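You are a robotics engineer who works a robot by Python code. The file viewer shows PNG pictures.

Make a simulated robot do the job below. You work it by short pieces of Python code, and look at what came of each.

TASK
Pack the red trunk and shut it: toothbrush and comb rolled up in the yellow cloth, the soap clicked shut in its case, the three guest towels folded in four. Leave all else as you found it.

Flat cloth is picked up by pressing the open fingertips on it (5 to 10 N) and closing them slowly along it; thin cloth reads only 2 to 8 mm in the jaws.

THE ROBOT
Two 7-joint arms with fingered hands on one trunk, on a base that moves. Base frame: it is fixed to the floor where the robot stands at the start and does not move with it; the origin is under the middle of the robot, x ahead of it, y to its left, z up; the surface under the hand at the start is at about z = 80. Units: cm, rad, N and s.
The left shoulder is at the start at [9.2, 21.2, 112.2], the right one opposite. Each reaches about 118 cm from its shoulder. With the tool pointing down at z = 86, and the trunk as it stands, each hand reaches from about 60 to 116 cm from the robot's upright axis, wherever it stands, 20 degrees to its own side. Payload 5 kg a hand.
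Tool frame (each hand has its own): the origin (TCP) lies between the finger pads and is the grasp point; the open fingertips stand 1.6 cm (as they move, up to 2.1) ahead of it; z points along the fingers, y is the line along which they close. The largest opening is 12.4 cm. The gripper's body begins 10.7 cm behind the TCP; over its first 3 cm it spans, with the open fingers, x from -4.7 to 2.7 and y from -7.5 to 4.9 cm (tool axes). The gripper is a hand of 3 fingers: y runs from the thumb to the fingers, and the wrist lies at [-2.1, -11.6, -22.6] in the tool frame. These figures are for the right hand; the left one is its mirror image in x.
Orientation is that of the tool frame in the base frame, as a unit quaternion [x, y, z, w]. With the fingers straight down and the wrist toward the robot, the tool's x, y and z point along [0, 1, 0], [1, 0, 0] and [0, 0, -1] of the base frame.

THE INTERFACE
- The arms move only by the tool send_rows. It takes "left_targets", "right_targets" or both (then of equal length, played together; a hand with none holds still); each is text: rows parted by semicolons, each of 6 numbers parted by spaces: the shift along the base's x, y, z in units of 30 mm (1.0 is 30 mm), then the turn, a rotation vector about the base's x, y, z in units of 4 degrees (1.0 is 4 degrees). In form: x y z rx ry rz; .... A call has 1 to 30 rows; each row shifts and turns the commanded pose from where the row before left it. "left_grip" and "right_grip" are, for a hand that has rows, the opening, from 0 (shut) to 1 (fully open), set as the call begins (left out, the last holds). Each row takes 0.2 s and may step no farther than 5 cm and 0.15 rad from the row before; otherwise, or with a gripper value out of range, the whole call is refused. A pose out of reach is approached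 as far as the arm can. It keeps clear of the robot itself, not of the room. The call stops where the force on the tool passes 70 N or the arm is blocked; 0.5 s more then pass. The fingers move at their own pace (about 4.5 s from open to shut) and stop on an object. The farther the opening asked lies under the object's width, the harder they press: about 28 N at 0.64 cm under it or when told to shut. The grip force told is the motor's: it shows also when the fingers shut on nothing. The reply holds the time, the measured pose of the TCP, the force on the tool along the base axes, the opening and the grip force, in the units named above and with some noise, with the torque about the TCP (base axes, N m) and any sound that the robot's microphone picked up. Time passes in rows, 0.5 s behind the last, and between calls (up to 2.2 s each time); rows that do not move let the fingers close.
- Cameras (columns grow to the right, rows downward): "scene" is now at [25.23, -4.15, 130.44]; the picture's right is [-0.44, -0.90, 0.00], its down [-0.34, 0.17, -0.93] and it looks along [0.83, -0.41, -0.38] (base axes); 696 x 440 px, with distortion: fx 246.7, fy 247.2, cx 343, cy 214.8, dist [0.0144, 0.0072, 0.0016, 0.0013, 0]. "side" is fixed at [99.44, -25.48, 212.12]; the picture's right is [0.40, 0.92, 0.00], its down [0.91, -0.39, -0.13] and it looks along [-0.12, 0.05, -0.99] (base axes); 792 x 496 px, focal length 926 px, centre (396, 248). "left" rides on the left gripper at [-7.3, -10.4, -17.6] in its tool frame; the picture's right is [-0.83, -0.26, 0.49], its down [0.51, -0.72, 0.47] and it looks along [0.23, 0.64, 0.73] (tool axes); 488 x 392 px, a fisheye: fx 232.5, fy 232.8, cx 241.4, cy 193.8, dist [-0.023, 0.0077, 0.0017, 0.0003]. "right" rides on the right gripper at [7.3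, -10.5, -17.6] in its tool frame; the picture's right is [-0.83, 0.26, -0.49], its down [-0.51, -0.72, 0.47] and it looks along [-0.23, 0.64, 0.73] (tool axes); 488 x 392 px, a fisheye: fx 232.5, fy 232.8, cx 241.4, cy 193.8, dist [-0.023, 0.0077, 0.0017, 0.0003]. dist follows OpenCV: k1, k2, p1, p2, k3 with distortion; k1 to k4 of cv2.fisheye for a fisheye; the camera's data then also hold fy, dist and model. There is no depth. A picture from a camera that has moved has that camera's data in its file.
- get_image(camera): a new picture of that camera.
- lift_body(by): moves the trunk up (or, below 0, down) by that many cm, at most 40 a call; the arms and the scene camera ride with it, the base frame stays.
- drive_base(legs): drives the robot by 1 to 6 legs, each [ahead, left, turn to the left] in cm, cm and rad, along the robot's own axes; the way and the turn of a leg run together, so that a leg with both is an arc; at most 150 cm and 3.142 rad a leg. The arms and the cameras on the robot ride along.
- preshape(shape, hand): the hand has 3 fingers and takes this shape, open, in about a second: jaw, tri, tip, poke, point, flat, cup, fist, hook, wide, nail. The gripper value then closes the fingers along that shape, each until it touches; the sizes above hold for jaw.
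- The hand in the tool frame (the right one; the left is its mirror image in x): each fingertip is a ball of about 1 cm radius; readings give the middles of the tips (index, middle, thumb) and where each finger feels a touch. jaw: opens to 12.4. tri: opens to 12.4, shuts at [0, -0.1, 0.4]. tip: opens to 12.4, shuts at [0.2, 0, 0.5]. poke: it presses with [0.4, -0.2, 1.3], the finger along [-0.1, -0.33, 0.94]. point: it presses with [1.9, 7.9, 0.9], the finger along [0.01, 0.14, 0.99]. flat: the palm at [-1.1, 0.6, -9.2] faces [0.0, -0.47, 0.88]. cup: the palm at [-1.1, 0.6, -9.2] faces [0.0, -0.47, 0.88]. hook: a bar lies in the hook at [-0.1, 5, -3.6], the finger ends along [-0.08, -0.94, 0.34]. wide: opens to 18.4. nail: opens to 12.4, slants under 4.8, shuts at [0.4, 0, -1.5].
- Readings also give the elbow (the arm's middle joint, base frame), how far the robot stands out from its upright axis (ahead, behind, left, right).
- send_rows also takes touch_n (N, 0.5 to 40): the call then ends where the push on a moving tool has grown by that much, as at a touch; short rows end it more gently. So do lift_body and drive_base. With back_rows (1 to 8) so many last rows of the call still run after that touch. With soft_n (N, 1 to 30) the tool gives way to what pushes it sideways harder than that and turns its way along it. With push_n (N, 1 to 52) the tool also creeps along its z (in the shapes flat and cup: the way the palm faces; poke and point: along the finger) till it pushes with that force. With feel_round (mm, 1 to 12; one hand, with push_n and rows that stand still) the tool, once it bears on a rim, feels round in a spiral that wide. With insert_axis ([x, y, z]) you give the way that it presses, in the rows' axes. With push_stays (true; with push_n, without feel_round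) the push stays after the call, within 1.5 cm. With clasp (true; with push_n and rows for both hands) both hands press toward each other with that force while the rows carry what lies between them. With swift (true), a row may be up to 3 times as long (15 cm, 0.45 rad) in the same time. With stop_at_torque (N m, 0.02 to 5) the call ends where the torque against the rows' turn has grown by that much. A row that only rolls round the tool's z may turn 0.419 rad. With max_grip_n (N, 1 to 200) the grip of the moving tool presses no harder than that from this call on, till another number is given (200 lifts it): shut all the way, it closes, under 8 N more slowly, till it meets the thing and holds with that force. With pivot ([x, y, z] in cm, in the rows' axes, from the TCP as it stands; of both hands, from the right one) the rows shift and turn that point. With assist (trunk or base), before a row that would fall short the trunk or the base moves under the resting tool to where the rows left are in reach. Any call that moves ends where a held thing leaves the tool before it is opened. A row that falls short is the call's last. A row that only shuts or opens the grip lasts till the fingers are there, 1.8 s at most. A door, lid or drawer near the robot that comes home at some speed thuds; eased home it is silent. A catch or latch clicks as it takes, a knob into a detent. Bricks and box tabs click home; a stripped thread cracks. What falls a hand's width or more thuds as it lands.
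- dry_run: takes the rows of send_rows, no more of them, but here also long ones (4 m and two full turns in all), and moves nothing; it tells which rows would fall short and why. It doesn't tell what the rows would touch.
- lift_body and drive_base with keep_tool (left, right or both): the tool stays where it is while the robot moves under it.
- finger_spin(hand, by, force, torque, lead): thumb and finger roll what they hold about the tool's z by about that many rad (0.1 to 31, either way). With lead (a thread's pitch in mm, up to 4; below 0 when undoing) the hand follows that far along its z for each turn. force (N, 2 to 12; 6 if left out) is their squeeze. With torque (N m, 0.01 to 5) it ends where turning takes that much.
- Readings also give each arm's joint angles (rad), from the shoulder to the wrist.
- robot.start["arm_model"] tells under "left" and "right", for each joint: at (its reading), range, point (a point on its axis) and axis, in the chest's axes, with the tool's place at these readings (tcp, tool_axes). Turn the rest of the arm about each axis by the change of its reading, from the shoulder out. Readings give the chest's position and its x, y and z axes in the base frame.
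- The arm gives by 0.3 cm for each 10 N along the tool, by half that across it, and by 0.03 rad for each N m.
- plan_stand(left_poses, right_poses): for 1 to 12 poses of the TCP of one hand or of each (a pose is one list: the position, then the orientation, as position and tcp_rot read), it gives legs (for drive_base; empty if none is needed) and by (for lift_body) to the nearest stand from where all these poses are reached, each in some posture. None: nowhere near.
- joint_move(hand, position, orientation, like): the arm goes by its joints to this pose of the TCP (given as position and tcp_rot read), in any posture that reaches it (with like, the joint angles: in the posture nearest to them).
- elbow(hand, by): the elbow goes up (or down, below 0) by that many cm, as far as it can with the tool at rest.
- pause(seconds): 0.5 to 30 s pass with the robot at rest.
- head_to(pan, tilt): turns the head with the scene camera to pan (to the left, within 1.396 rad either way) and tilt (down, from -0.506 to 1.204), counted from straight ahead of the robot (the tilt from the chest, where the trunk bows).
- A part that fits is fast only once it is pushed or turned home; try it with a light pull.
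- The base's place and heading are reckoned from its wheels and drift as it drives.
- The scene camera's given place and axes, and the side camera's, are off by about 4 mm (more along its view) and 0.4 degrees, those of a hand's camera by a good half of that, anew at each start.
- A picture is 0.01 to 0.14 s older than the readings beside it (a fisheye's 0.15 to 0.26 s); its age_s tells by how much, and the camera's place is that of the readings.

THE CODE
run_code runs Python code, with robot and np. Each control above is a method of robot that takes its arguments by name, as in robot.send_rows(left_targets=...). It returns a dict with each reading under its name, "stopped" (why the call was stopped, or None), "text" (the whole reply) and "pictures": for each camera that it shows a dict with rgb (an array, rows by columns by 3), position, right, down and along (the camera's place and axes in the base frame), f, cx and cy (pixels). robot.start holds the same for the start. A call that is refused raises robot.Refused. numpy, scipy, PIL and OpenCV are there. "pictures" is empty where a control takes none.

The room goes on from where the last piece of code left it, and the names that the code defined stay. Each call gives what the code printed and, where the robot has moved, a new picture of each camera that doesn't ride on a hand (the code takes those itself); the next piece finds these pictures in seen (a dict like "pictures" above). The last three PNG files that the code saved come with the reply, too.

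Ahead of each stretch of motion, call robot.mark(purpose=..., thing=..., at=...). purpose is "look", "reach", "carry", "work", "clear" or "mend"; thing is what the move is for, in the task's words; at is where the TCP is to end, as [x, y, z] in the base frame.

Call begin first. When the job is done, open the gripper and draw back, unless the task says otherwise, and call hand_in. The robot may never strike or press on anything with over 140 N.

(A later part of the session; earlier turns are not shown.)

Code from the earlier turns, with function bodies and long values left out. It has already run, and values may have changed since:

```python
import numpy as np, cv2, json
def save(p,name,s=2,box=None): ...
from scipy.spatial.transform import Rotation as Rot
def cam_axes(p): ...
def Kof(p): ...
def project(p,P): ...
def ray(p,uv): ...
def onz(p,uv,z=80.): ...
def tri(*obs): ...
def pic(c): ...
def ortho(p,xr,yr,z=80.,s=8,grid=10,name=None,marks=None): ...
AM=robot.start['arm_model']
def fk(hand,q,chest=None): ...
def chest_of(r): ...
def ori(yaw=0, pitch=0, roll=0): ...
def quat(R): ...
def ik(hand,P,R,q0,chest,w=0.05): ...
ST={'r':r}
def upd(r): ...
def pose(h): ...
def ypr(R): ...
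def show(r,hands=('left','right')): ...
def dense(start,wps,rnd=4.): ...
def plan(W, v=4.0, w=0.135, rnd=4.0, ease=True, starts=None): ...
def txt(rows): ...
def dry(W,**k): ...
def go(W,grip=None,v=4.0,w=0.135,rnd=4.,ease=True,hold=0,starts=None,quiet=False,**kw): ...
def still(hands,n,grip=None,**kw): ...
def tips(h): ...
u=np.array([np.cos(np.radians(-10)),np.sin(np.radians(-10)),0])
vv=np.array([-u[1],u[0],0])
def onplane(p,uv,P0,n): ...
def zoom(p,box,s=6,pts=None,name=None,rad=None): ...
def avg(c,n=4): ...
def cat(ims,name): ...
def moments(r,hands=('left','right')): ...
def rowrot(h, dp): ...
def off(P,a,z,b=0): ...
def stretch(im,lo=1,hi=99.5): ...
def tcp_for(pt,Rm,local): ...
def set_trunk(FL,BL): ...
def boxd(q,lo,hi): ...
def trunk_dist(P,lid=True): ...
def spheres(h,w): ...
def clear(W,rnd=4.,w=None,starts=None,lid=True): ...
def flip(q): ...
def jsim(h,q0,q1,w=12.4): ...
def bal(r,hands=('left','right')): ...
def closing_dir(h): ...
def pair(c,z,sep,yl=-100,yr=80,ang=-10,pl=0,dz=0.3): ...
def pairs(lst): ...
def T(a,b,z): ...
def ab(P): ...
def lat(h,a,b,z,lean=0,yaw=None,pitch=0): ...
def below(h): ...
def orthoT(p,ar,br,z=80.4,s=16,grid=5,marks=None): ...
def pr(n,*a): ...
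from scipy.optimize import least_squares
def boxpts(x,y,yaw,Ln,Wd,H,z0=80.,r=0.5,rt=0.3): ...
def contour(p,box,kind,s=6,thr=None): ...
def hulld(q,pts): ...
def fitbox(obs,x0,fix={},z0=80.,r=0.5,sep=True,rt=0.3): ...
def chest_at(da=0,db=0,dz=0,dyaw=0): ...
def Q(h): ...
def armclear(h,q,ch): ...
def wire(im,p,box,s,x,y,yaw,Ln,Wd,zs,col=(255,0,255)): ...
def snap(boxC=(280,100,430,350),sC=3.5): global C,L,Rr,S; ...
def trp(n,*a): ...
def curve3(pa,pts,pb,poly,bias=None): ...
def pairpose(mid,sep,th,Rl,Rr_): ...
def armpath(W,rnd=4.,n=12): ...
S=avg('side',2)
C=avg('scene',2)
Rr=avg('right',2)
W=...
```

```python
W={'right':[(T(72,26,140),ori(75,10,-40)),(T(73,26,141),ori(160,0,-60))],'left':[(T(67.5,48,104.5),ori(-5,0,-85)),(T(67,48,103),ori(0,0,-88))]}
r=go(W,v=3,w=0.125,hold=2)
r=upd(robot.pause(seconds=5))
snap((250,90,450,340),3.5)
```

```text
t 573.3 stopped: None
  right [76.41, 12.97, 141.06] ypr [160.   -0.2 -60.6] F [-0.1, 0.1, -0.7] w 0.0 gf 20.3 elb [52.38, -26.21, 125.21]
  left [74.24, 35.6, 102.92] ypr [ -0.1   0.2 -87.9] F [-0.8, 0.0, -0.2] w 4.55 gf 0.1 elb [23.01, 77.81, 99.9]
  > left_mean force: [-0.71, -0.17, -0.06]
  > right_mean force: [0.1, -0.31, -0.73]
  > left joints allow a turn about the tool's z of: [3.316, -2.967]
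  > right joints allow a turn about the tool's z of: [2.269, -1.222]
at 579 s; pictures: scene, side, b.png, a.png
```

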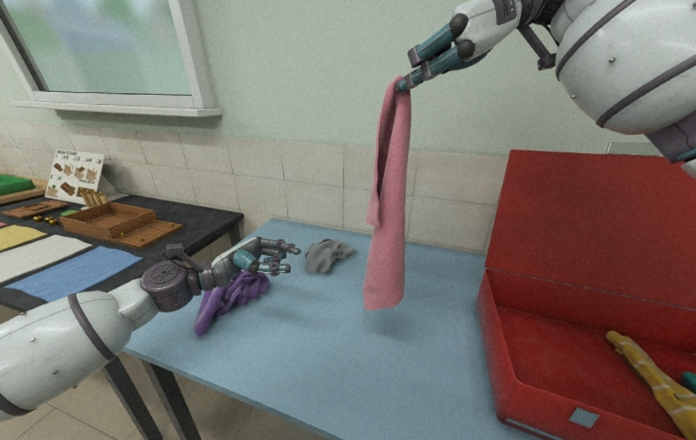

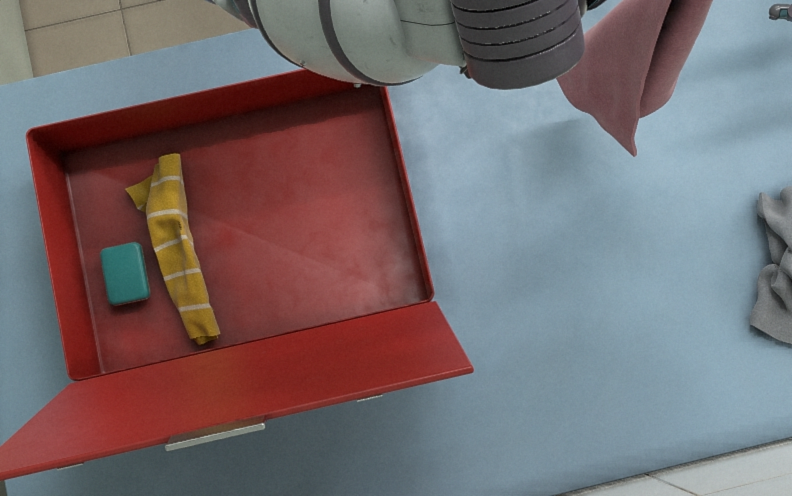

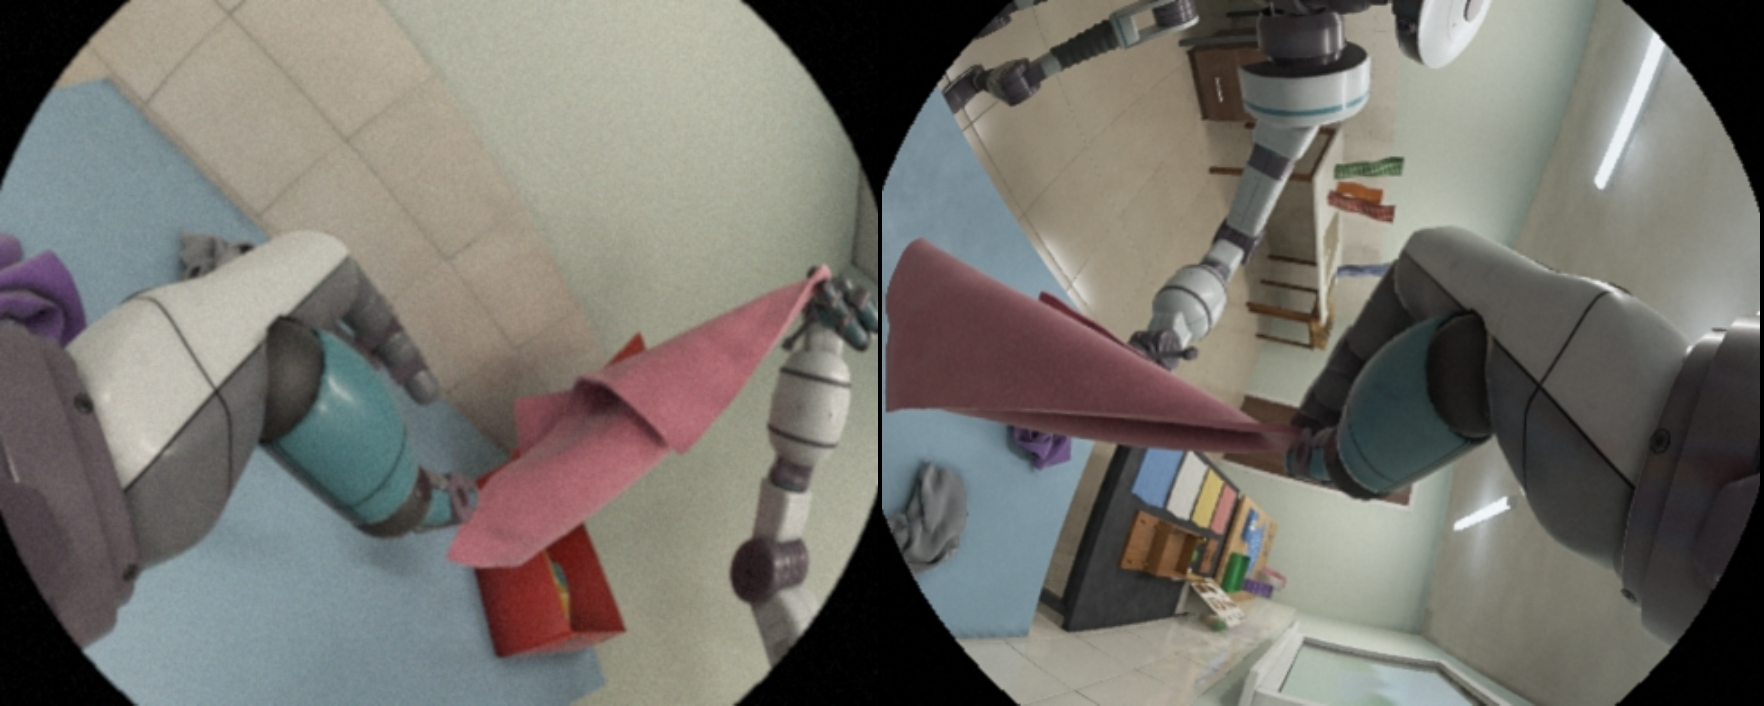

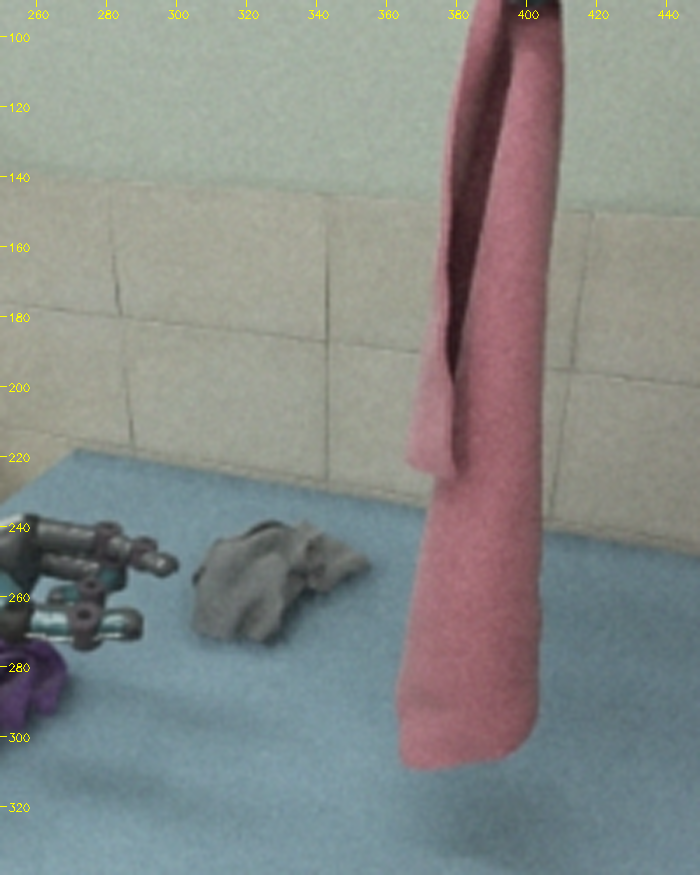

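```python
S=pic('side'); L=pic('left'); C=pic('scene'); Rr=pic('right')
cat([zoom(L,(235,190,400,325),5),zoom(S,(545,0,725,170),4.5)],'a.png')
```

```text
at 581 s; pictures: a.png
```

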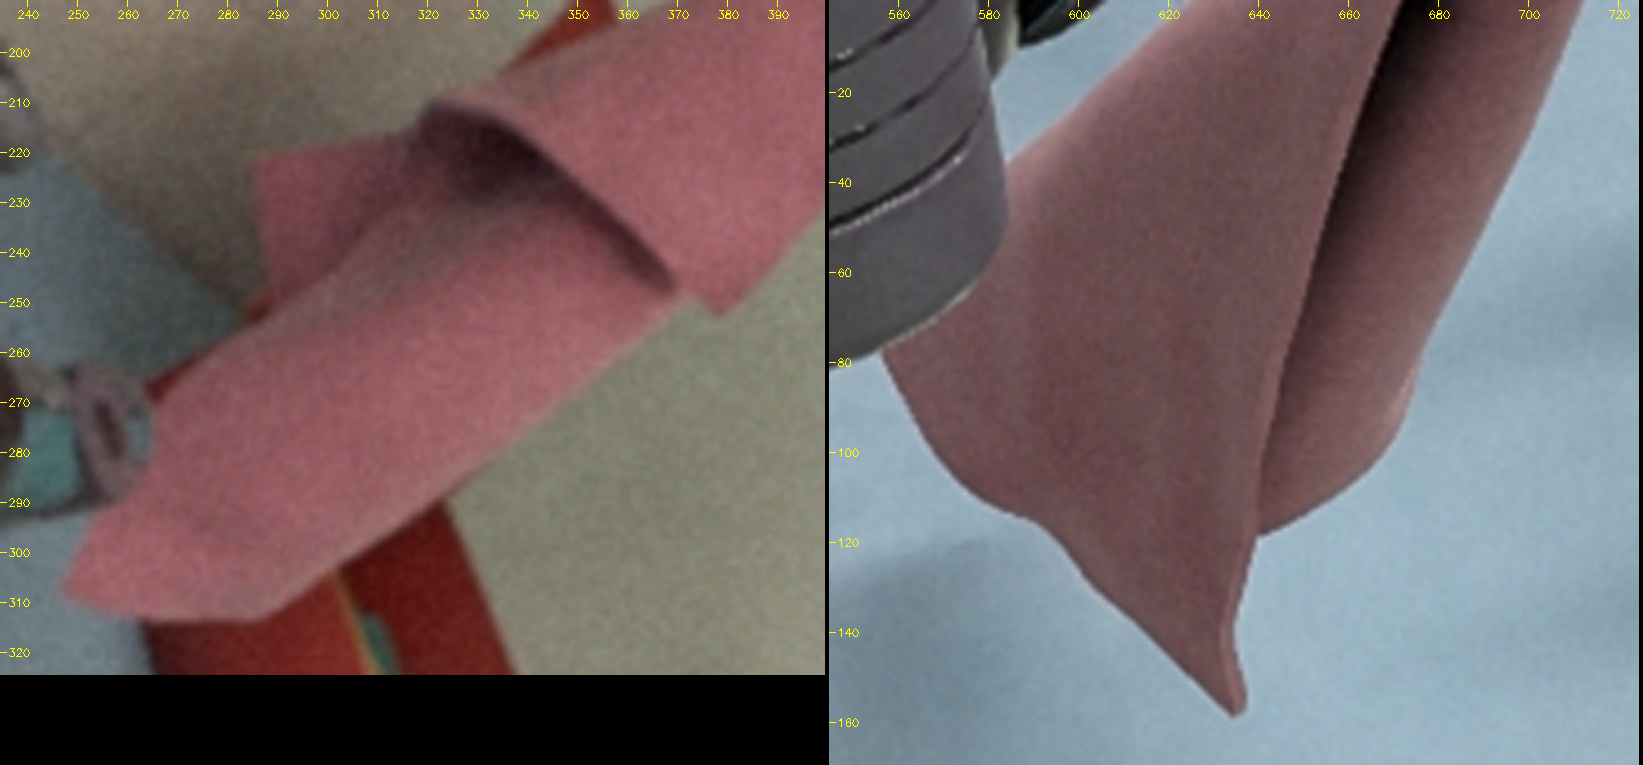

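```python
P1=trp('C1',(L,(285.5,221.5)),(S,(635.5,158)))
P2=trp('C2',(L,(247,309)),(C,(366,309))); P3=trp('C3',(L,(379,253)),(C,(379,225)))
p=pose('right')[0]; print([round(float(np.linalg.norm(x-p)),1) for x in (P1,P2,P3)])
curve3(L,[(287,235),(289,249)],S,[(635.5,158),(603,129),(592,116),(572,106),(557,78)]); curve3(L,[(300,218.5),(316,215.5)],S,[(635.5,158),(634,140),(643,90),(668,0)]);
RG=ori(-45,0,-90); PG=P1+T(-1.0,-0.7,1.6)
W={'left':[(T(82,48,104),ori(-30,0,-88)),(PG-RG[:,2]*5.5,RG)]}
print(armpath({'left':W['left']+[(PG,RG)]})); rr_=dry({'left':W['left']+[(PG,RG)]})
```

```text
C1 [84.6 26. ] 103.0 [0.01 0.01]
C2 [68.8 29.1] 91.6 [0. 0.]
C3 [67.7 27.1] 115.7 [0.15 0.15]
[39.7, 49.7, 25.9]
(287, 235) [619. 143.] 0.01 [82.2 24.9] 102.0
(289, 249) [602. 128.] -0.03 [79.7 23.7] 101.0
(300, 218.5) [635. 147.] -0.01 [83.8 25.4] 106.0
(316, 215.5) [636. 131.] -0.01 [82.6 25. ] 109.2
{'left': (10.1, np.float64(3.0), 0.0, [53.0, 50.0, 97.0], [1.4, 0.5, -0.6, 1.1, 2.3, -1.3, 0.2])}
12 rows: every row is in reach
left fingertips at the last pose, as now bent (base frame): [[88.7, 7.7, 104.6], [90.5, 14.7, 103.4], [84.1, 12.5, 104.6]]
at 584 s; pictures: scene, side
```

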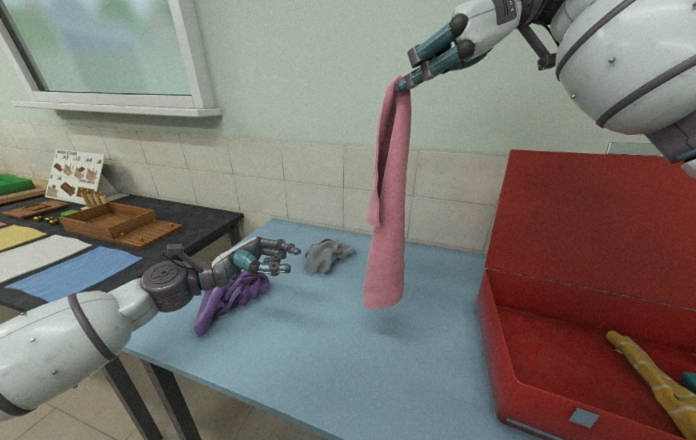

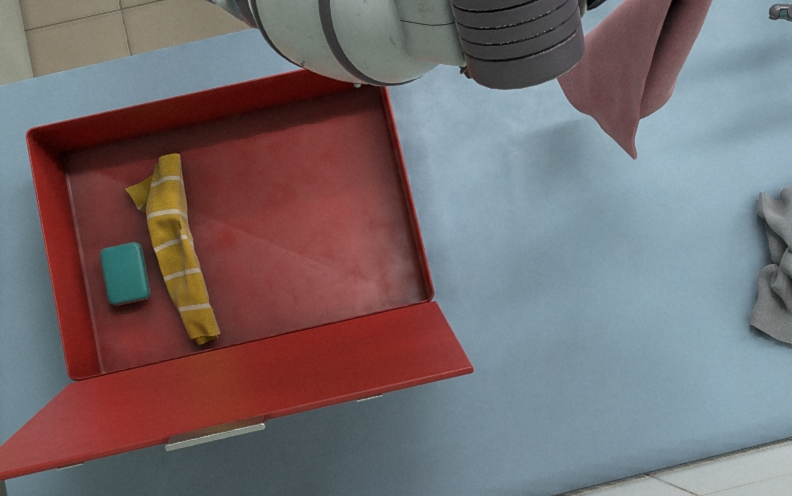

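```python
RG=ori(-55,0,-85); PG=T(82.9,25.2,103.9)-0.45*RG[:,2]
W={'left':[(T(83,46,104),ori(-32,0,-87)),(PG-RG[:,2]*5.5,RG)]}
print(armpath({'left':W['left']+[(PG,RG)]})); rr_=dry({'left':W['left']+[(PG,RG)]})
if 'every' in rr_['text']:
    robot.mark(purpose='reach',thing='pink towel',at=list(PG))
    r=go(W,v=3.2,hold=1)
    S=pic('side'); L=pic('left'); t=tips('left')
    cat([zoom(L,(180,150,360,330),4.5,[P1,PG]),zoom(S,(590,90,750,240),5,np.array(t))],'a.png')
```

```text
{'left': (11.9, np.float64(0.9), 0.0, [56.0, 47.0, 100.0], [1.5, 0.4, -0.7, 0.9, 2.3, -1.5, 0.1])}
12 rows: every row is in reach
left fingertips at the last pose, as now bent (base frame): [[87.9, 7.7, 103.9], [90.9, 14.3, 103.2], [84.2, 13.2, 103.9]]
t 588.9 stopped: None
  left [90.83, 13.88, 104.4] ypr [-54.7  -0.1 -85.1] F [-0.7, 0.0, 0.0] w 4.55 gf 0.0 elb [58.78, 42.99, 103.59]
  > left joints allow a turn about the tool's z of: [0.349, -1.396]
at 589 s; pictures: scene, side, a.png
```

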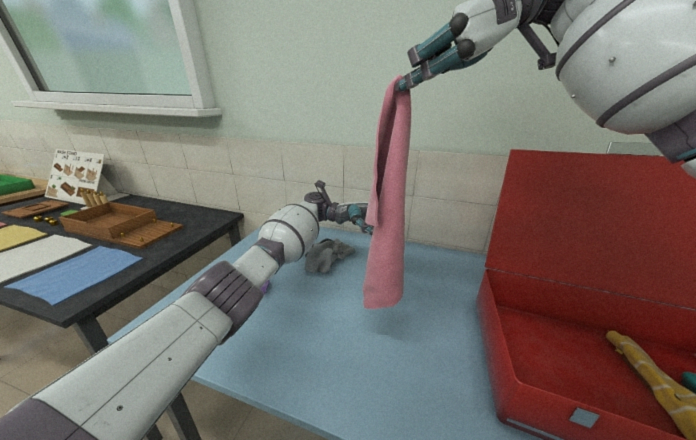

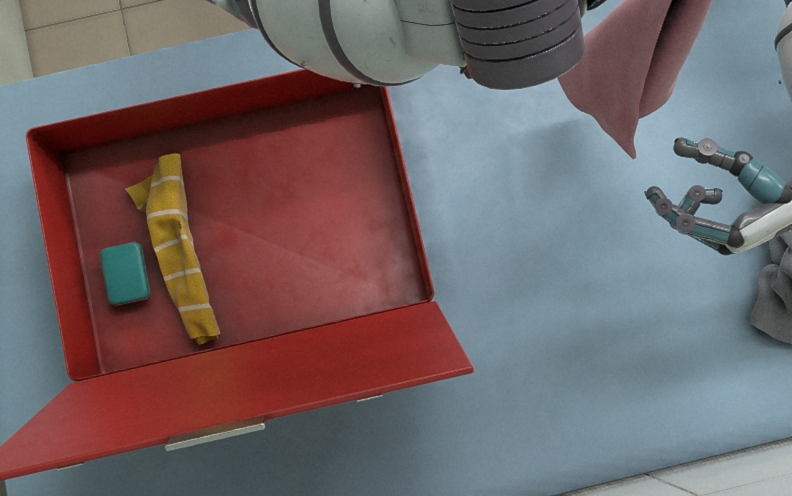

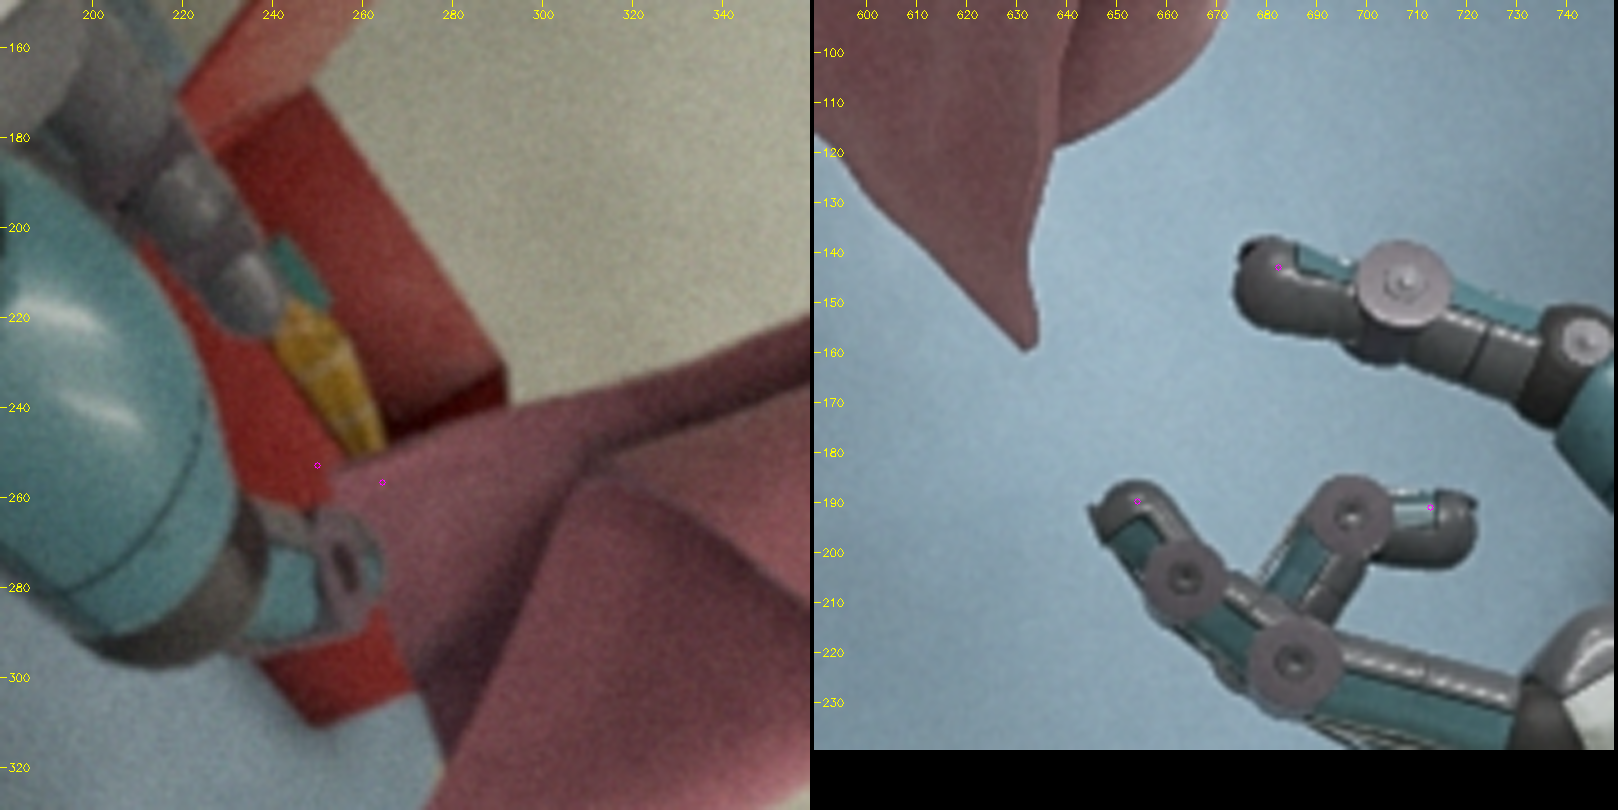

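```python
PG=PG-0.5*u-0.1*vv
r=go({'left':[(PG,RG)]},v=2,quiet=True)
r=still(('left',),8,grip={'left':0},max_grip_n=20)
S=pic('side'); L=pic('left')
cat([zoom(L,(180,150,360,330),4.5),zoom(S,(570,90,730,240),5)],'a.png')
print(np.linalg.norm(pose('left')[0]-pose('right')[0]))
```

```text
t 596.8 stopped: None
  left [85.91, 10.62, 103.96] ypr [-55.3  -0.2 -84.9] F [-0.8, -0.2, 0.5] w 0.0 gf 19.8 elb [55.91, 46.18, 98.8]
  > left_mean force: [-0.78, -0.18, 0.53]
  > right_mean force: [-0.05, -0.07, -0.52]
  > left joints allow a turn about the tool's z of: [0.873, -1.571]
38.33074614457695
at 597 s; pictures: scene, side, a.png
```

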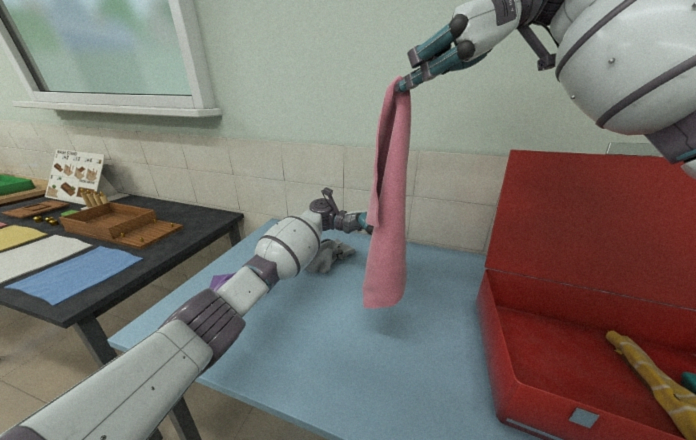

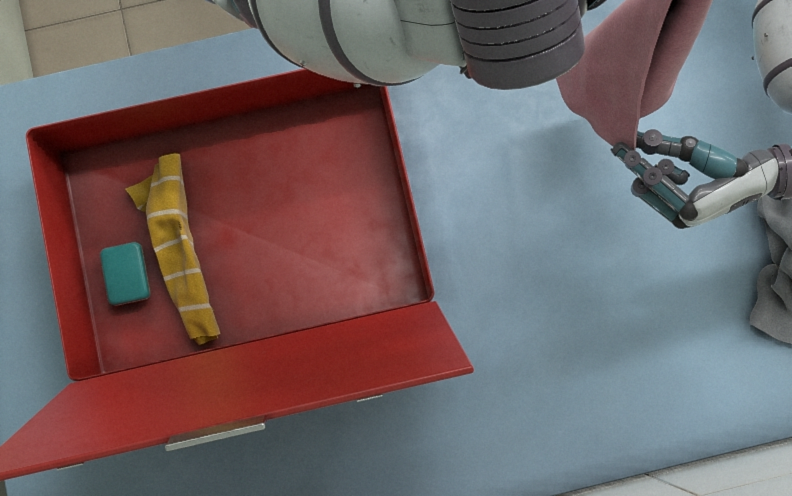

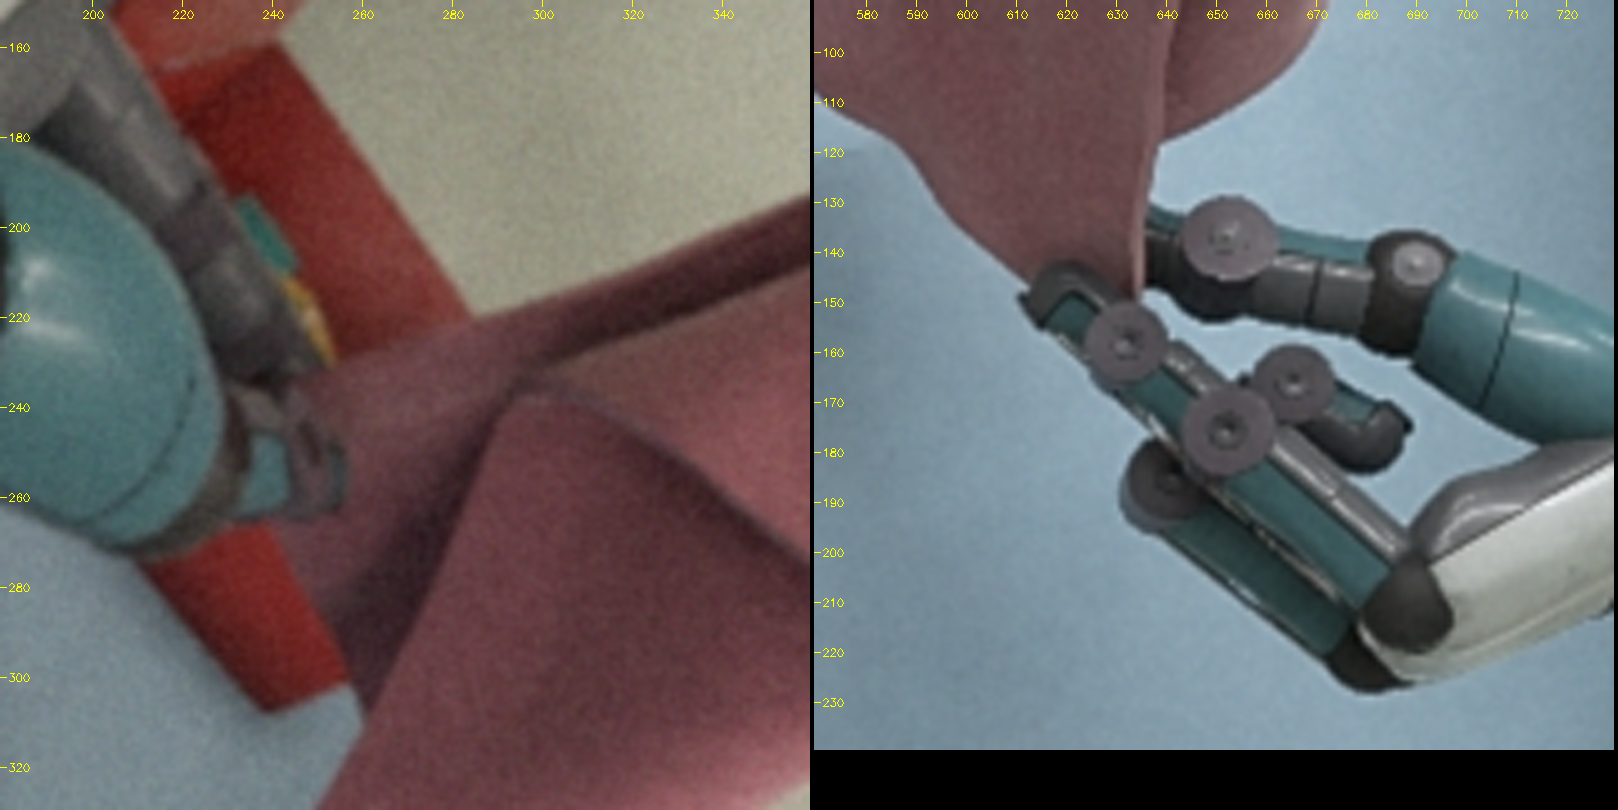

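```python
CH=chest_at(); q0=Q('right'); print(q0,Q('left'))
def twist(Rs,es,t0):
    # accumulated turn of the closing axis about the edge direction, parallel transported
    tot=0; ref=None; out=[]
    for Rm,e in zip(Rs,es):
        y=Rm[:,1]-e*(Rm[:,1]@e); y/=np.linalg.norm(y)
        if ref is not None:
            r_=ref-e*(ref@e); r_/=np.linalg.norm(r_); tot+=np.degrees(np.arctan2(np.cross(r_,y)@e,r_@y))
        ref=y; out.append(tot)
    return np.array(out)+t0
for tgt,Rt in ((T(66,14,120),ori(-10,0,30)),(T(66,16,122),ori(-20,0,60)),(T(66,16,125),ori(-30,0,80))):
    qa,e=ik('right',tgt,Rt,np.array([2.0,0.7,-1.1,2.2,-2.04,1.5,-1.64]),CH); print('target',qa.round(2),round(e,2))
    PL_=T(76,40,112); Rs=[];es=[];rows=[]
    for t in np.linspace(0,1,41):
        p,Tm,pts,_=fk('right',q0+(qa-q0)*t,CH); e_=(PL_-p)/np.linalg.norm(PL_-p); Rs.append(Tm); es.append(e_)
        rows.append(np.r_[ab(p),p[2],np.linalg.norm(PL_-p),e_@Tm,ab(Tm[:,2]*10)/10,Tm[2,2]])
    tw=twist(Rs,es,0); print(np.c_[np.array(rows),tw][::4].round(1))
```

```text
[ 2.135  0.34  -0.819  1.223  2.381 -1.635 -2.039] [ 1.517  0.393 -0.618  0.955  2.22  -1.545  0.126]
target [ 1.97  0.85 -0.99  2.2  -1.9   1.43 -1.64] 0.0
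[[ 73.   26.1 141.1  32.3   0.6  -0.    0.8   0.2   0.9  -0.5   0. ]
 [ 83.9  26.2 140.1  32.3   0.6   0.6   0.5   0.6   0.7  -0.4  23.8]
 [ 92.8  22.4 144.3  40.5   0.5   0.9  -0.2   0.9   0.4  -0.1  74.6]
 [ 95.4  17.8 152.9  50.4   0.3   0.8  -0.6   0.9   0.2   0.4 111.1]
 [ 90.5  15.6 161.9  57.4   0.    0.6  -0.8   0.6   0.2   0.8 120.7]
 [ 79.8  17.2 166.4  59.1  -0.3   0.6  -0.8   0.1   0.3   1.  121.3]
 [ 67.7  21.6 163.4  55.2  -0.5   0.6  -0.6  -0.3   0.5   0.8 119.2]
 [ 59.1  25.7 153.1  46.7  -0.6   0.7  -0.4  -0.6   0.7   0.4 119.1]
 [ 56.6  26.7 139.2  36.   -0.6   0.8   0.1  -0.6   0.8  -0.1 131.2]
 [ 59.9  22.6 126.8  27.9  -0.1   0.8   0.5  -0.4   0.7  -0.6 182.9]
 [ 66.   14.  120.   29.    0.6   0.3   0.7   0.    0.5  -0.9 200.2]]
target [ 1.73  0.94 -0.87  2.34 -2.17  1.1  -1.17] 0.0
[[ 73.   26.1 141.1  32.3   0.6  -0.    0.8   0.2   0.9  -0.5   0. ]
 [ 84.1  25.  138.   31.1   0.5   0.7   0.5   0.6   0.6  -0.4  23.4]
 [ 93.2  20.1 140.2  38.6   0.4   0.9  -0.1   0.9   0.4  -0.1  80.2]
 [ 96.8  14.4 147.1  48.2   0.3   0.8  -0.5   1.    0.1   0.3 119.9]
 [ 93.3  11.1 155.3  54.8   0.    0.7  -0.7   0.7   0.    0.7 127.5]
 [ 84.   12.  160.4  56.6  -0.2   0.6  -0.8   0.3   0.1   0.9 126.9]
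 [ 72.7  16.2 159.3  53.1  -0.4   0.6  -0.7  -0.1   0.4   0.9 125.3]
 [ 63.7  21.2 151.4  45.4  -0.6   0.7  -0.4  -0.4   0.7   0.7 128.1]
 [ 59.9  23.9 139.6  35.7  -0.6   0.8   0.   -0.4   0.9   0.2 146.7]
 [ 61.5  22.2 128.4  28.2  -0.3   0.7   0.6  -0.2   1.   -0.2 185. ]
 [ 66.   16.  122.   27.9   0.1   0.2   1.    0.2   0.8  -0.5 194.2]]
target [ 1.56  0.91 -0.79  2.45 -2.61  1.05 -0.75] 0.0
[[ 73.   26.1 141.1  32.3   0.6  -0.    0.8   0.2   0.9  -0.5   0. ]
 [ 84.6  24.8 136.7  30.2   0.5   0.7   0.5   0.6   0.6  -0.5  25.6]
 [ 94.   19.5 138.2  37.8   0.4   0.9  -0.2   0.9   0.3  -0.2  89.8]
 [ 97.4  13.6 144.8  47.2   0.3   0.8  -0.6   1.    0.    0.3 122.8]
 [ 93.2  10.6 152.8  53.2   0.1   0.6  -0.8   0.7  -0.    0.7 126. ]
 [ 83.2  12.  157.5  53.9  -0.2   0.6  -0.8   0.4   0.1   0.9 123. ]
 [ 71.7  16.8 155.6  49.6  -0.4   0.7  -0.7  -0.    0.3   0.9 120.6]
 [ 63.2  22.  147.4  41.7  -0.5   0.8  -0.4  -0.3   0.7   0.7 125.8]
 [ 60.4  24.5 136.4  32.8  -0.5   0.9   0.   -0.3   0.9   0.3 155.6]
 [ 62.5  22.4 127.6  27.1  -0.4   0.7   0.6  -0.1   1.   -0.  192.1]
 [ 66.   16.  125.   29.1  -0.3   0.    1.    0.3   0.9  -0.2 195.7]]
at 597 s; pictures: none, as the robot has not moved
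```

```python
p,Tm,pts,axs=fk('right',q0,CH); print('q7 axis in tool',(Tm.T@axs[6]).round(2),'wrist',(Tm.T@(pts[5]-p)).round(1),(Tm.T@(pts[6]-p)).round(1))
def aim(az,el,rollz):
    # fingers toward table azimuth az, el deg below level; rollz=0: thumb on the right/far side (level); negative = on over the top
    R0_=ori(az-10+90,0,-(90-el)); return R0_@Rot.from_euler('z',rollz,degrees=True).as_matrix()
print(ypr(aim(80,30,0)),ypr(aim(45,20,-180)))
def follow(h,Wl,q=None,n=40,start=None,rnd=3,w=0.05):
    p,Rs=dense(start or pose(h),Wl,rnd); q=Q(h) if q is None else q; out=[]
    for i in np.linspace(0,len(p)-1,n).astype(int):
        q,e=ik(h,p[i],Rs[i].as_matrix(),q,chest_at(),w); out.append(np.r_[i/100,q,e,fk(h,q,chest_at())[2][3]])
    return np.array(out)
for az,el,P in ((45,20,T(74,20,124)),(35,25,T(76,18,122)),(55,25,T(70,22,122))):
    Wr=[(P+[0,0,6],aim(az+10,el,-20)),(P,aim(az,el,-90)),(P,aim(az,el,-180)),(T(66,15,116),ori(-15,0,25))]
    o=follow('right',Wr); print(o[::3].round(1)); rr_=dry({'right':Wr})
```

```text
q7 axis in tool [-0.   0.6  0.8] wrist [ -2.1 -11.6 -22.5] [ -2.1  -8.3 -18.2]
[160.  -0. -60.] [-55.  -0.  70.]
[[  0.    2.1   0.3  -0.8   1.2   2.4  -1.6  -2.    0.   52.3 -26.2 125.3]
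 [  0.3   2.1   0.4  -0.8   1.4   2.3  -1.5  -2.1   0.   50.5 -30.2 122.4]
 [  0.6   2.    0.5  -0.8   1.5   2.2  -1.4  -2.1   0.   48.2 -34.  119.6]
 [  0.9   1.9   0.6  -0.8   1.7   2.1  -1.3  -2.1   0.   45.5 -37.3 116.9]
 [  1.2   2.    0.6  -0.9   1.7   2.   -1.4  -2.2   0.   45.1 -37.9 118.3]
 [  1.5   2.    0.6  -1.    1.8   1.8  -1.5  -2.4   0.   45.2 -37.9 120.7]
 [  1.8   2.1   0.6  -1.    1.9   1.6  -1.5  -2.5   0.   45.2 -37.8 122.5]
 [  2.2   2.2   0.6  -1.2   2.    1.3  -1.6  -2.7   0.   45.2 -37.7 124.7]
 [  2.5   2.2   0.6  -1.3   2.1   1.1  -1.6  -2.9   0.   44.7 -37.7 127.2]
 [  2.8   2.6   0.7  -1.8   2.2   0.9  -1.4  -3.    0.   40.3 -37.4 139.7]
 [  3.1   2.9   0.6  -2.2   2.3   0.6  -1.2  -3.    0.   35.6 -33.7 149.8]
 [  3.4   2.9   0.6  -2.4   2.3   0.4  -1.   -3.    5.6  34.7 -33.5 150.8]
 [  3.7   2.9   0.5  -2.5   2.3   0.2  -0.8  -3.   11.2  35.  -33.5 150.6]
 [  4.    2.9   0.8  -2.2   2.2  -1.8   0.8  -1.3   0.   30.  -40.5 147.2]]
33 rows: right hand would fall short: row 22, 23, 24, 25, 26, 27, 28 (row 22: joint 1, 7 at its end (1 is at the shoulder); short by 0.5 cm and 0.052 rad; another posture of the arm reaches the last pose; with assist the robot looks for a place from which the rows are in reach)
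right fingertips at the last pose, as now bent (base frame): [[68.1, 3.7, 115.7], [66.2, -0.6, 121.8], [66.4, 3.7, 115.4]]
[[  0.    2.1   0.3  -0.8   1.2   2.4  -1.6  -2.    0.   52.3 -26.2 125.3]
 [  0.3   2.1   0.5  -0.8   1.4   2.3  -1.5  -2.    0.   50.1 -30.9 122.6]
 [  0.6   2.    0.6  -0.9   1.6   2.1  -1.4  -2.    0.   47.3 -35.2 120.2]
 [  0.9   2.    0.7  -0.9   1.7   2.   -1.3  -2.    0.   44.2 -38.9 118.1]
 [  1.2   2.    0.7  -0.9   1.8   1.9  -1.3  -2.1   0.   44.1 -39.1 119.8]
 [  1.5   2.1   0.6  -1.    1.8   1.7  -1.5  -2.2   0.   44.8 -38.3 122.3]
 [  1.8   2.1   0.6  -1.1   1.9   1.6  -1.5  -2.4   0.   45.3 -37.6 124.4]
 [  2.2   2.2   0.6  -1.3   2.    1.4  -1.6  -2.6   0.   45.7 -36.7 127. ]
 [  2.5   2.3   0.6  -1.4   2.1   1.1  -1.7  -2.8   0.   45.5 -36.  129.9]
 [  2.8   2.5   0.6  -1.7   2.2   0.9  -1.6  -3.    0.   43.1 -35.6 137.7]
 [  3.1   2.9   0.5  -2.2   2.2   0.8  -1.3  -3.    0.   37.  -30.4 151.3]
 [  3.4   2.9   0.5  -2.4   2.3   0.6  -1.1  -3.    5.7  35.9 -31.1 151.8]
 [  3.7   2.9   0.5  -2.5   2.4   0.3  -0.9  -3.   11.4  35.9 -31.7 151.3]
 [  4.    2.9   0.8  -2.2   2.2  -1.8   0.8  -1.3   0.   30.  -40.5 147.2]]
35 rows: right hand would fall short: row 21, 22, 23, 24, 25, 26, 27 (row 21: joint 1, 7 at its end (1 is at the shoulder); short by 0.4 cm and 0.052 rad; another posture of the arm reaches the last pose; with assist the robot looks for a place from which the rows are in reach)
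right fingertips at the last pose, as now bent (base frame): [[68.1, 3.7, 115.7], [66.2, -0.6, 121.9], [66.3, 3.7, 115.4]]
[[  0.    2.1   0.3  -0.8   1.2   2.4  -1.6  -2.    0.   52.3 -26.2 125.3]
 [  0.3   2.1   0.4  -0.8   1.4   2.3  -1.6  -2.1   0.   50.9 -29.5 122.3]
 [  0.6   2.    0.5  -0.8   1.5   2.2  -1.5  -2.1   0.   49.1 -32.7 119.4]
 [  0.9   1.9   0.6  -0.8   1.7   2.2  -1.4  -2.2   0.   46.9 -35.5 116.7]
 [  1.2   2.    0.6  -0.9   1.7   2.   -1.5  -2.3   0.   46.6 -36.  117.8]
 [  1.5   2.    0.6  -0.9   1.8   1.9  -1.6  -2.5   0.   46.6 -36.1 119.7]
 [  1.8   2.1   0.6  -1.    1.9   1.7  -1.6  -2.6   0.   46.4 -36.4 121.1]
 [  2.2   2.1   0.6  -1.1   2.    1.4  -1.6  -2.8   0.   46.  -36.8 122.8]
 [  2.5   2.5   0.7  -1.6   2.2   1.3  -1.4  -3.    0.   41.2 -38.6 135.8]
 [  2.8   2.8   0.6  -2.    2.3   1.   -1.1  -3.    0.   36.1 -35.4 147.6]
 [  3.1   2.9   0.6  -2.3   2.3   0.6  -1.   -3.    1.1  34.6 -33.4 151. ]
 [  3.4   2.9   0.6  -2.4   2.4   0.4  -0.9  -3.    6.6  34.7 -33.6 150.7]
 [  3.7   2.9   0.5  -2.5   2.3   0.2  -0.7  -3.   11.6  35.  -33.6 150.5]
 [  4.    2.9   0.8  -2.2   2.2  -1.8   0.8  -1.3   0.   30.  -40.5 147.2]]
32 rows: right hand would fall short: row 22, 23, 24, 25, 26, 27 (row 22: joint 1, 7 at its end (1 is at the shoulder); short by 1.7 cm and 0.157 rad; another posture of the arm reaches the last pose; with assist the robot looks for a place from which the rows are in reach)
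right fingertips at the last pose, as now bent (base frame): [[68.1, 3.8, 115.6], [66.2, -0.6, 121.8], [66.4, 3.8, 115.4]]
at 602 s; pictures: scene, side
```

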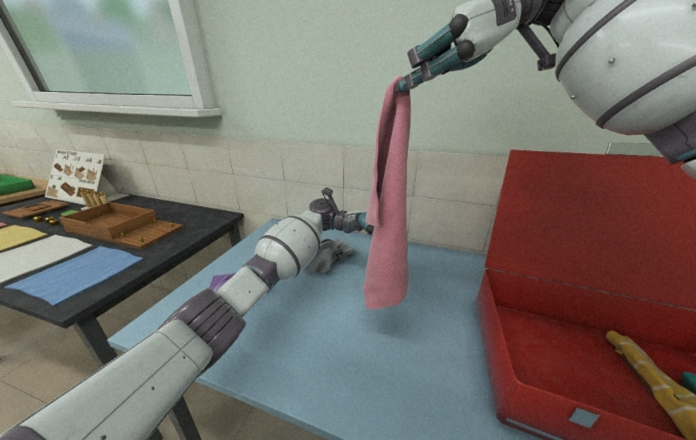

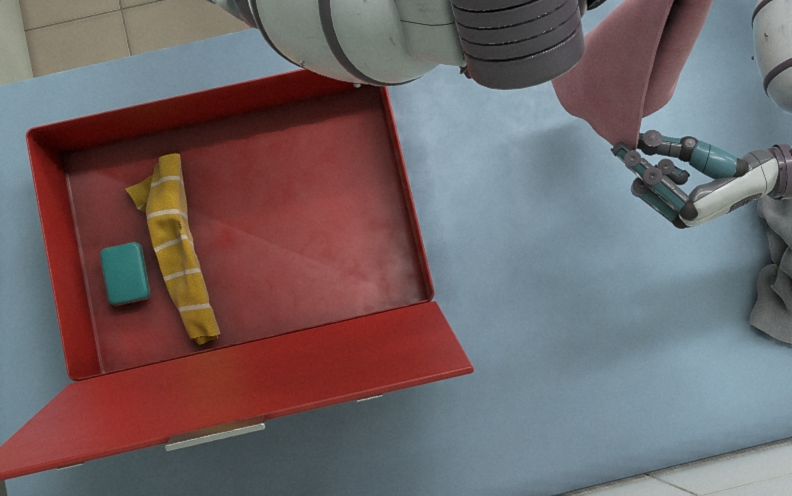

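```python
def solveq(h,P,q567,qinit,fdir=None):
    def f(x):
        q=np.r_[x,q567]; p,Tm,pts,ax=fk(h,q,CH); d=(pts[5]-pts[3]); d/=np.linalg.norm(d)
        return np.r_[p-P,(8*(d-fdir) if fdir is not None else 0),0.5*(x-qinit[:4])]
    rg=np.array(AM[h]['range'])[:4]; s=least_squares(f,qinit[:4],bounds=(rg[:,0]+.1,rg[:,1]-.1)); return np.r_[s.x,q567]
def evalq(qs,PL_,n=24,prt=True):
    Rs=[];es=[];rows=[]
    for qa,qb in zip(qs[:-1],qs[1:]):
        for t in np.linspace(0,1,n):
            p,Tm,pts,_=fk('right',qa+(qb-qa)*t,CH); e_=(PL_-p)/np.linalg.norm(PL_-p); Rs.append(Tm); es.append(e_)
            rows.append(np.r_[ab(p),p[2],np.linalg.norm(PL_-p),e_@Tm,pts[3]])
    tw=twist(Rs,es,0); A=np.c_[np.array(rows),tw]
    if prt: print(A[::3].round(1))
    return A
PL_=T(78,44,114)
fd=T(np.cos(1.1),np.sin(1.1),0.0)
qA=solveq('right',T(70,18,124),[1.6,-0.1,-1.6],q0,fd); qB=solveq('right',T(68,16,120),[-1.5,0.25,-1.9],qA,fd)
print(qA.round(2),qB.round(2))
A=evalq([q0,qA,qB],PL_); print('single'); A=evalq([q0,qB],PL_,n=36)
```

```text
[ 2.36  1.04 -1.71  2.22  1.6  -0.1  -1.6 ] [ 2.33  1.08 -1.73  2.13 -1.5   0.25 -1.9 ]
[[  73.    26.1  141.1   32.8    0.4   -0.1    0.9   52.4  -26.2  125.3    0. ]
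 [  75.2   26.5  138.9   30.5    0.4    0.2    0.9   50.4  -29.9  126.2    7.1]
 [  77.3   26.   136.5   28.8    0.4    0.4    0.8   48.1  -33.4  127.    12.4]
 [  78.9   24.9  134.    27.7    0.3    0.6    0.7   45.5  -36.7  127.6   15.4]
 [  79.5   23.3  131.6   27.2    0.3    0.8    0.6   42.6  -39.9  128.    15.4]
 [  78.9   21.7  129.2   27.     0.2    0.8    0.5   39.4  -42.8  128.2   11.6]
 [  76.8   20.1  127.    27.2    0.2    0.8    0.5   35.9  -45.5  128.2    5.7]
 [  73.3   18.8  125.    28.     0.2    0.8    0.6   32.2  -47.9  127.9    1.9]
 [  70.    18.   124.    29.     0.2    0.7    0.7   29.6  -49.3  127.6    1.5]
 [  71.4   17.3  127.2   30.5    0.2    0.8    0.5   29.4  -49.4  127.4  -17.5]
 [  71.2   17.1  129.9   32.     0.1    0.9    0.4   29.2  -49.5  127.2  -45.1]
 [  69.7   17.5  131.5   32.8   -0.     0.9    0.4   29.   -49.6  127.   -86.5]
 [  67.7   18.   131.3   32.9   -0.2    0.9    0.4   28.8  -49.8  126.8 -125.9]
 [  66.1   18.4  129.5   32.2   -0.2    0.8    0.5   28.6  -49.9  126.7 -151.2]
 [  65.5   18.3  126.2   31.1   -0.2    0.7    0.7   28.4  -50.   126.5 -168.8]
 [  66.4   17.3  122.4   30.3   -0.1    0.6    0.8   28.1  -50.1  126.3 -183.9]]
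single
[[  73.    26.1  141.1   32.8    0.4   -0.1    0.9   52.4  -26.2  125.3    0. ]
 [  81.3   24.9  137.2   30.2    0.3    0.6    0.8   51.   -28.8  125.8    5.7]
 [  89.2   20.9  136.1   33.9    0.1    1.     0.3   49.6  -31.3  126.2    0.7]
 [  95.3   15.8  138.2   41.    -0.1    1.    -0.2   47.9  -33.7  126.6 -152.2]
 [  98.3   11.2  142.5   47.9   -0.3    0.8   -0.4   46.1  -36.1  126.9 -162.6]
 [  98.1    8.7  147.6   52.7   -0.5    0.6   -0.5   44.2  -38.3  127.1 -166.3]
 [  94.9    8.7  151.6   54.3   -0.7    0.5   -0.5   42.1  -40.5  127.2 -170. ]
 [  89.8   10.9  152.9   52.4   -0.9    0.3   -0.4   39.9  -42.5  127.3 -174.5]
 [  83.8   14.2  150.7   47.6   -1.     0.2   -0.1   37.5  -44.4  127.2 -179.9]
 [  78.    17.2  144.9   40.9   -1.     0.2    0.2   35.1  -46.2  127.1 -186. ]
 [  73.    18.8  136.4   34.1   -0.7    0.3    0.6   32.5  -47.9  126.9 -191.4]
 [  69.5   18.   126.5   30.1   -0.3    0.4    0.9   29.8  -49.3  126.5 -193.3]]
at 602 s; pictures: none, as the robot has not moved
```

```python
PL_=T(80,45,121)
A=evalq([q0,qA,qB],PL_,prt=False); print(A[:,3].max(),A[:,5].max(),A[-1,-1])
robot.mark(purpose='work',thing='pink towel',at=list(PL_))
W={'left':[(T(84,38,108),ori(-40,0,-65)),(PL_,ori(-25,0,-25))]}
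print(armpath(W))
r=go(W,v=3.5)
def jm(h,q):
    p,Tm,_,_=fk(h,q,chest_at()); r=robot.joint_move(hand=h,position=[float(x) for x in p],orientation=[float(x) for x in quat(Tm)],like=[float(x) for x in q]); show(r,(h,)); print(Q(h).round(2)); return r
r=jm('right',qA)
snap((200,90,500,400),2.8)
```

```text
31.396459311477997 0.8362292323987025 -185.96727255556536
{'left': (11.9, np.float64(0.0), 0.0, [51.0, 66.0, 115.0], [1.8, 0.9, -0.7, 1.6, 1.6, -1.4, 0.5])}
t 605.1 stopped: None
  left [86.62, 30.44, 121.03] ypr [-25.    0.4 -25.2] F [-0.7, 0.0, 0.5] w 0.0 gf 20.5 elb [50.71, 66.49, 115.3]
  > left joints allow a turn about the tool's z of: [1.745, -2.618]
t 608.4 stopped: None
  right [72.15, 5.59, 123.8] ypr [111.8 -11.2 -91. ] F [1.4, 2.6, 0.8] w 0.0 gf 20.1 elb [30.01, -49.39, 125.58]
[ 2.27  1.04 -1.61  2.22  1.56 -0.14 -1.58]
at 609 s; pictures: scene, side, b.png, a.png
```

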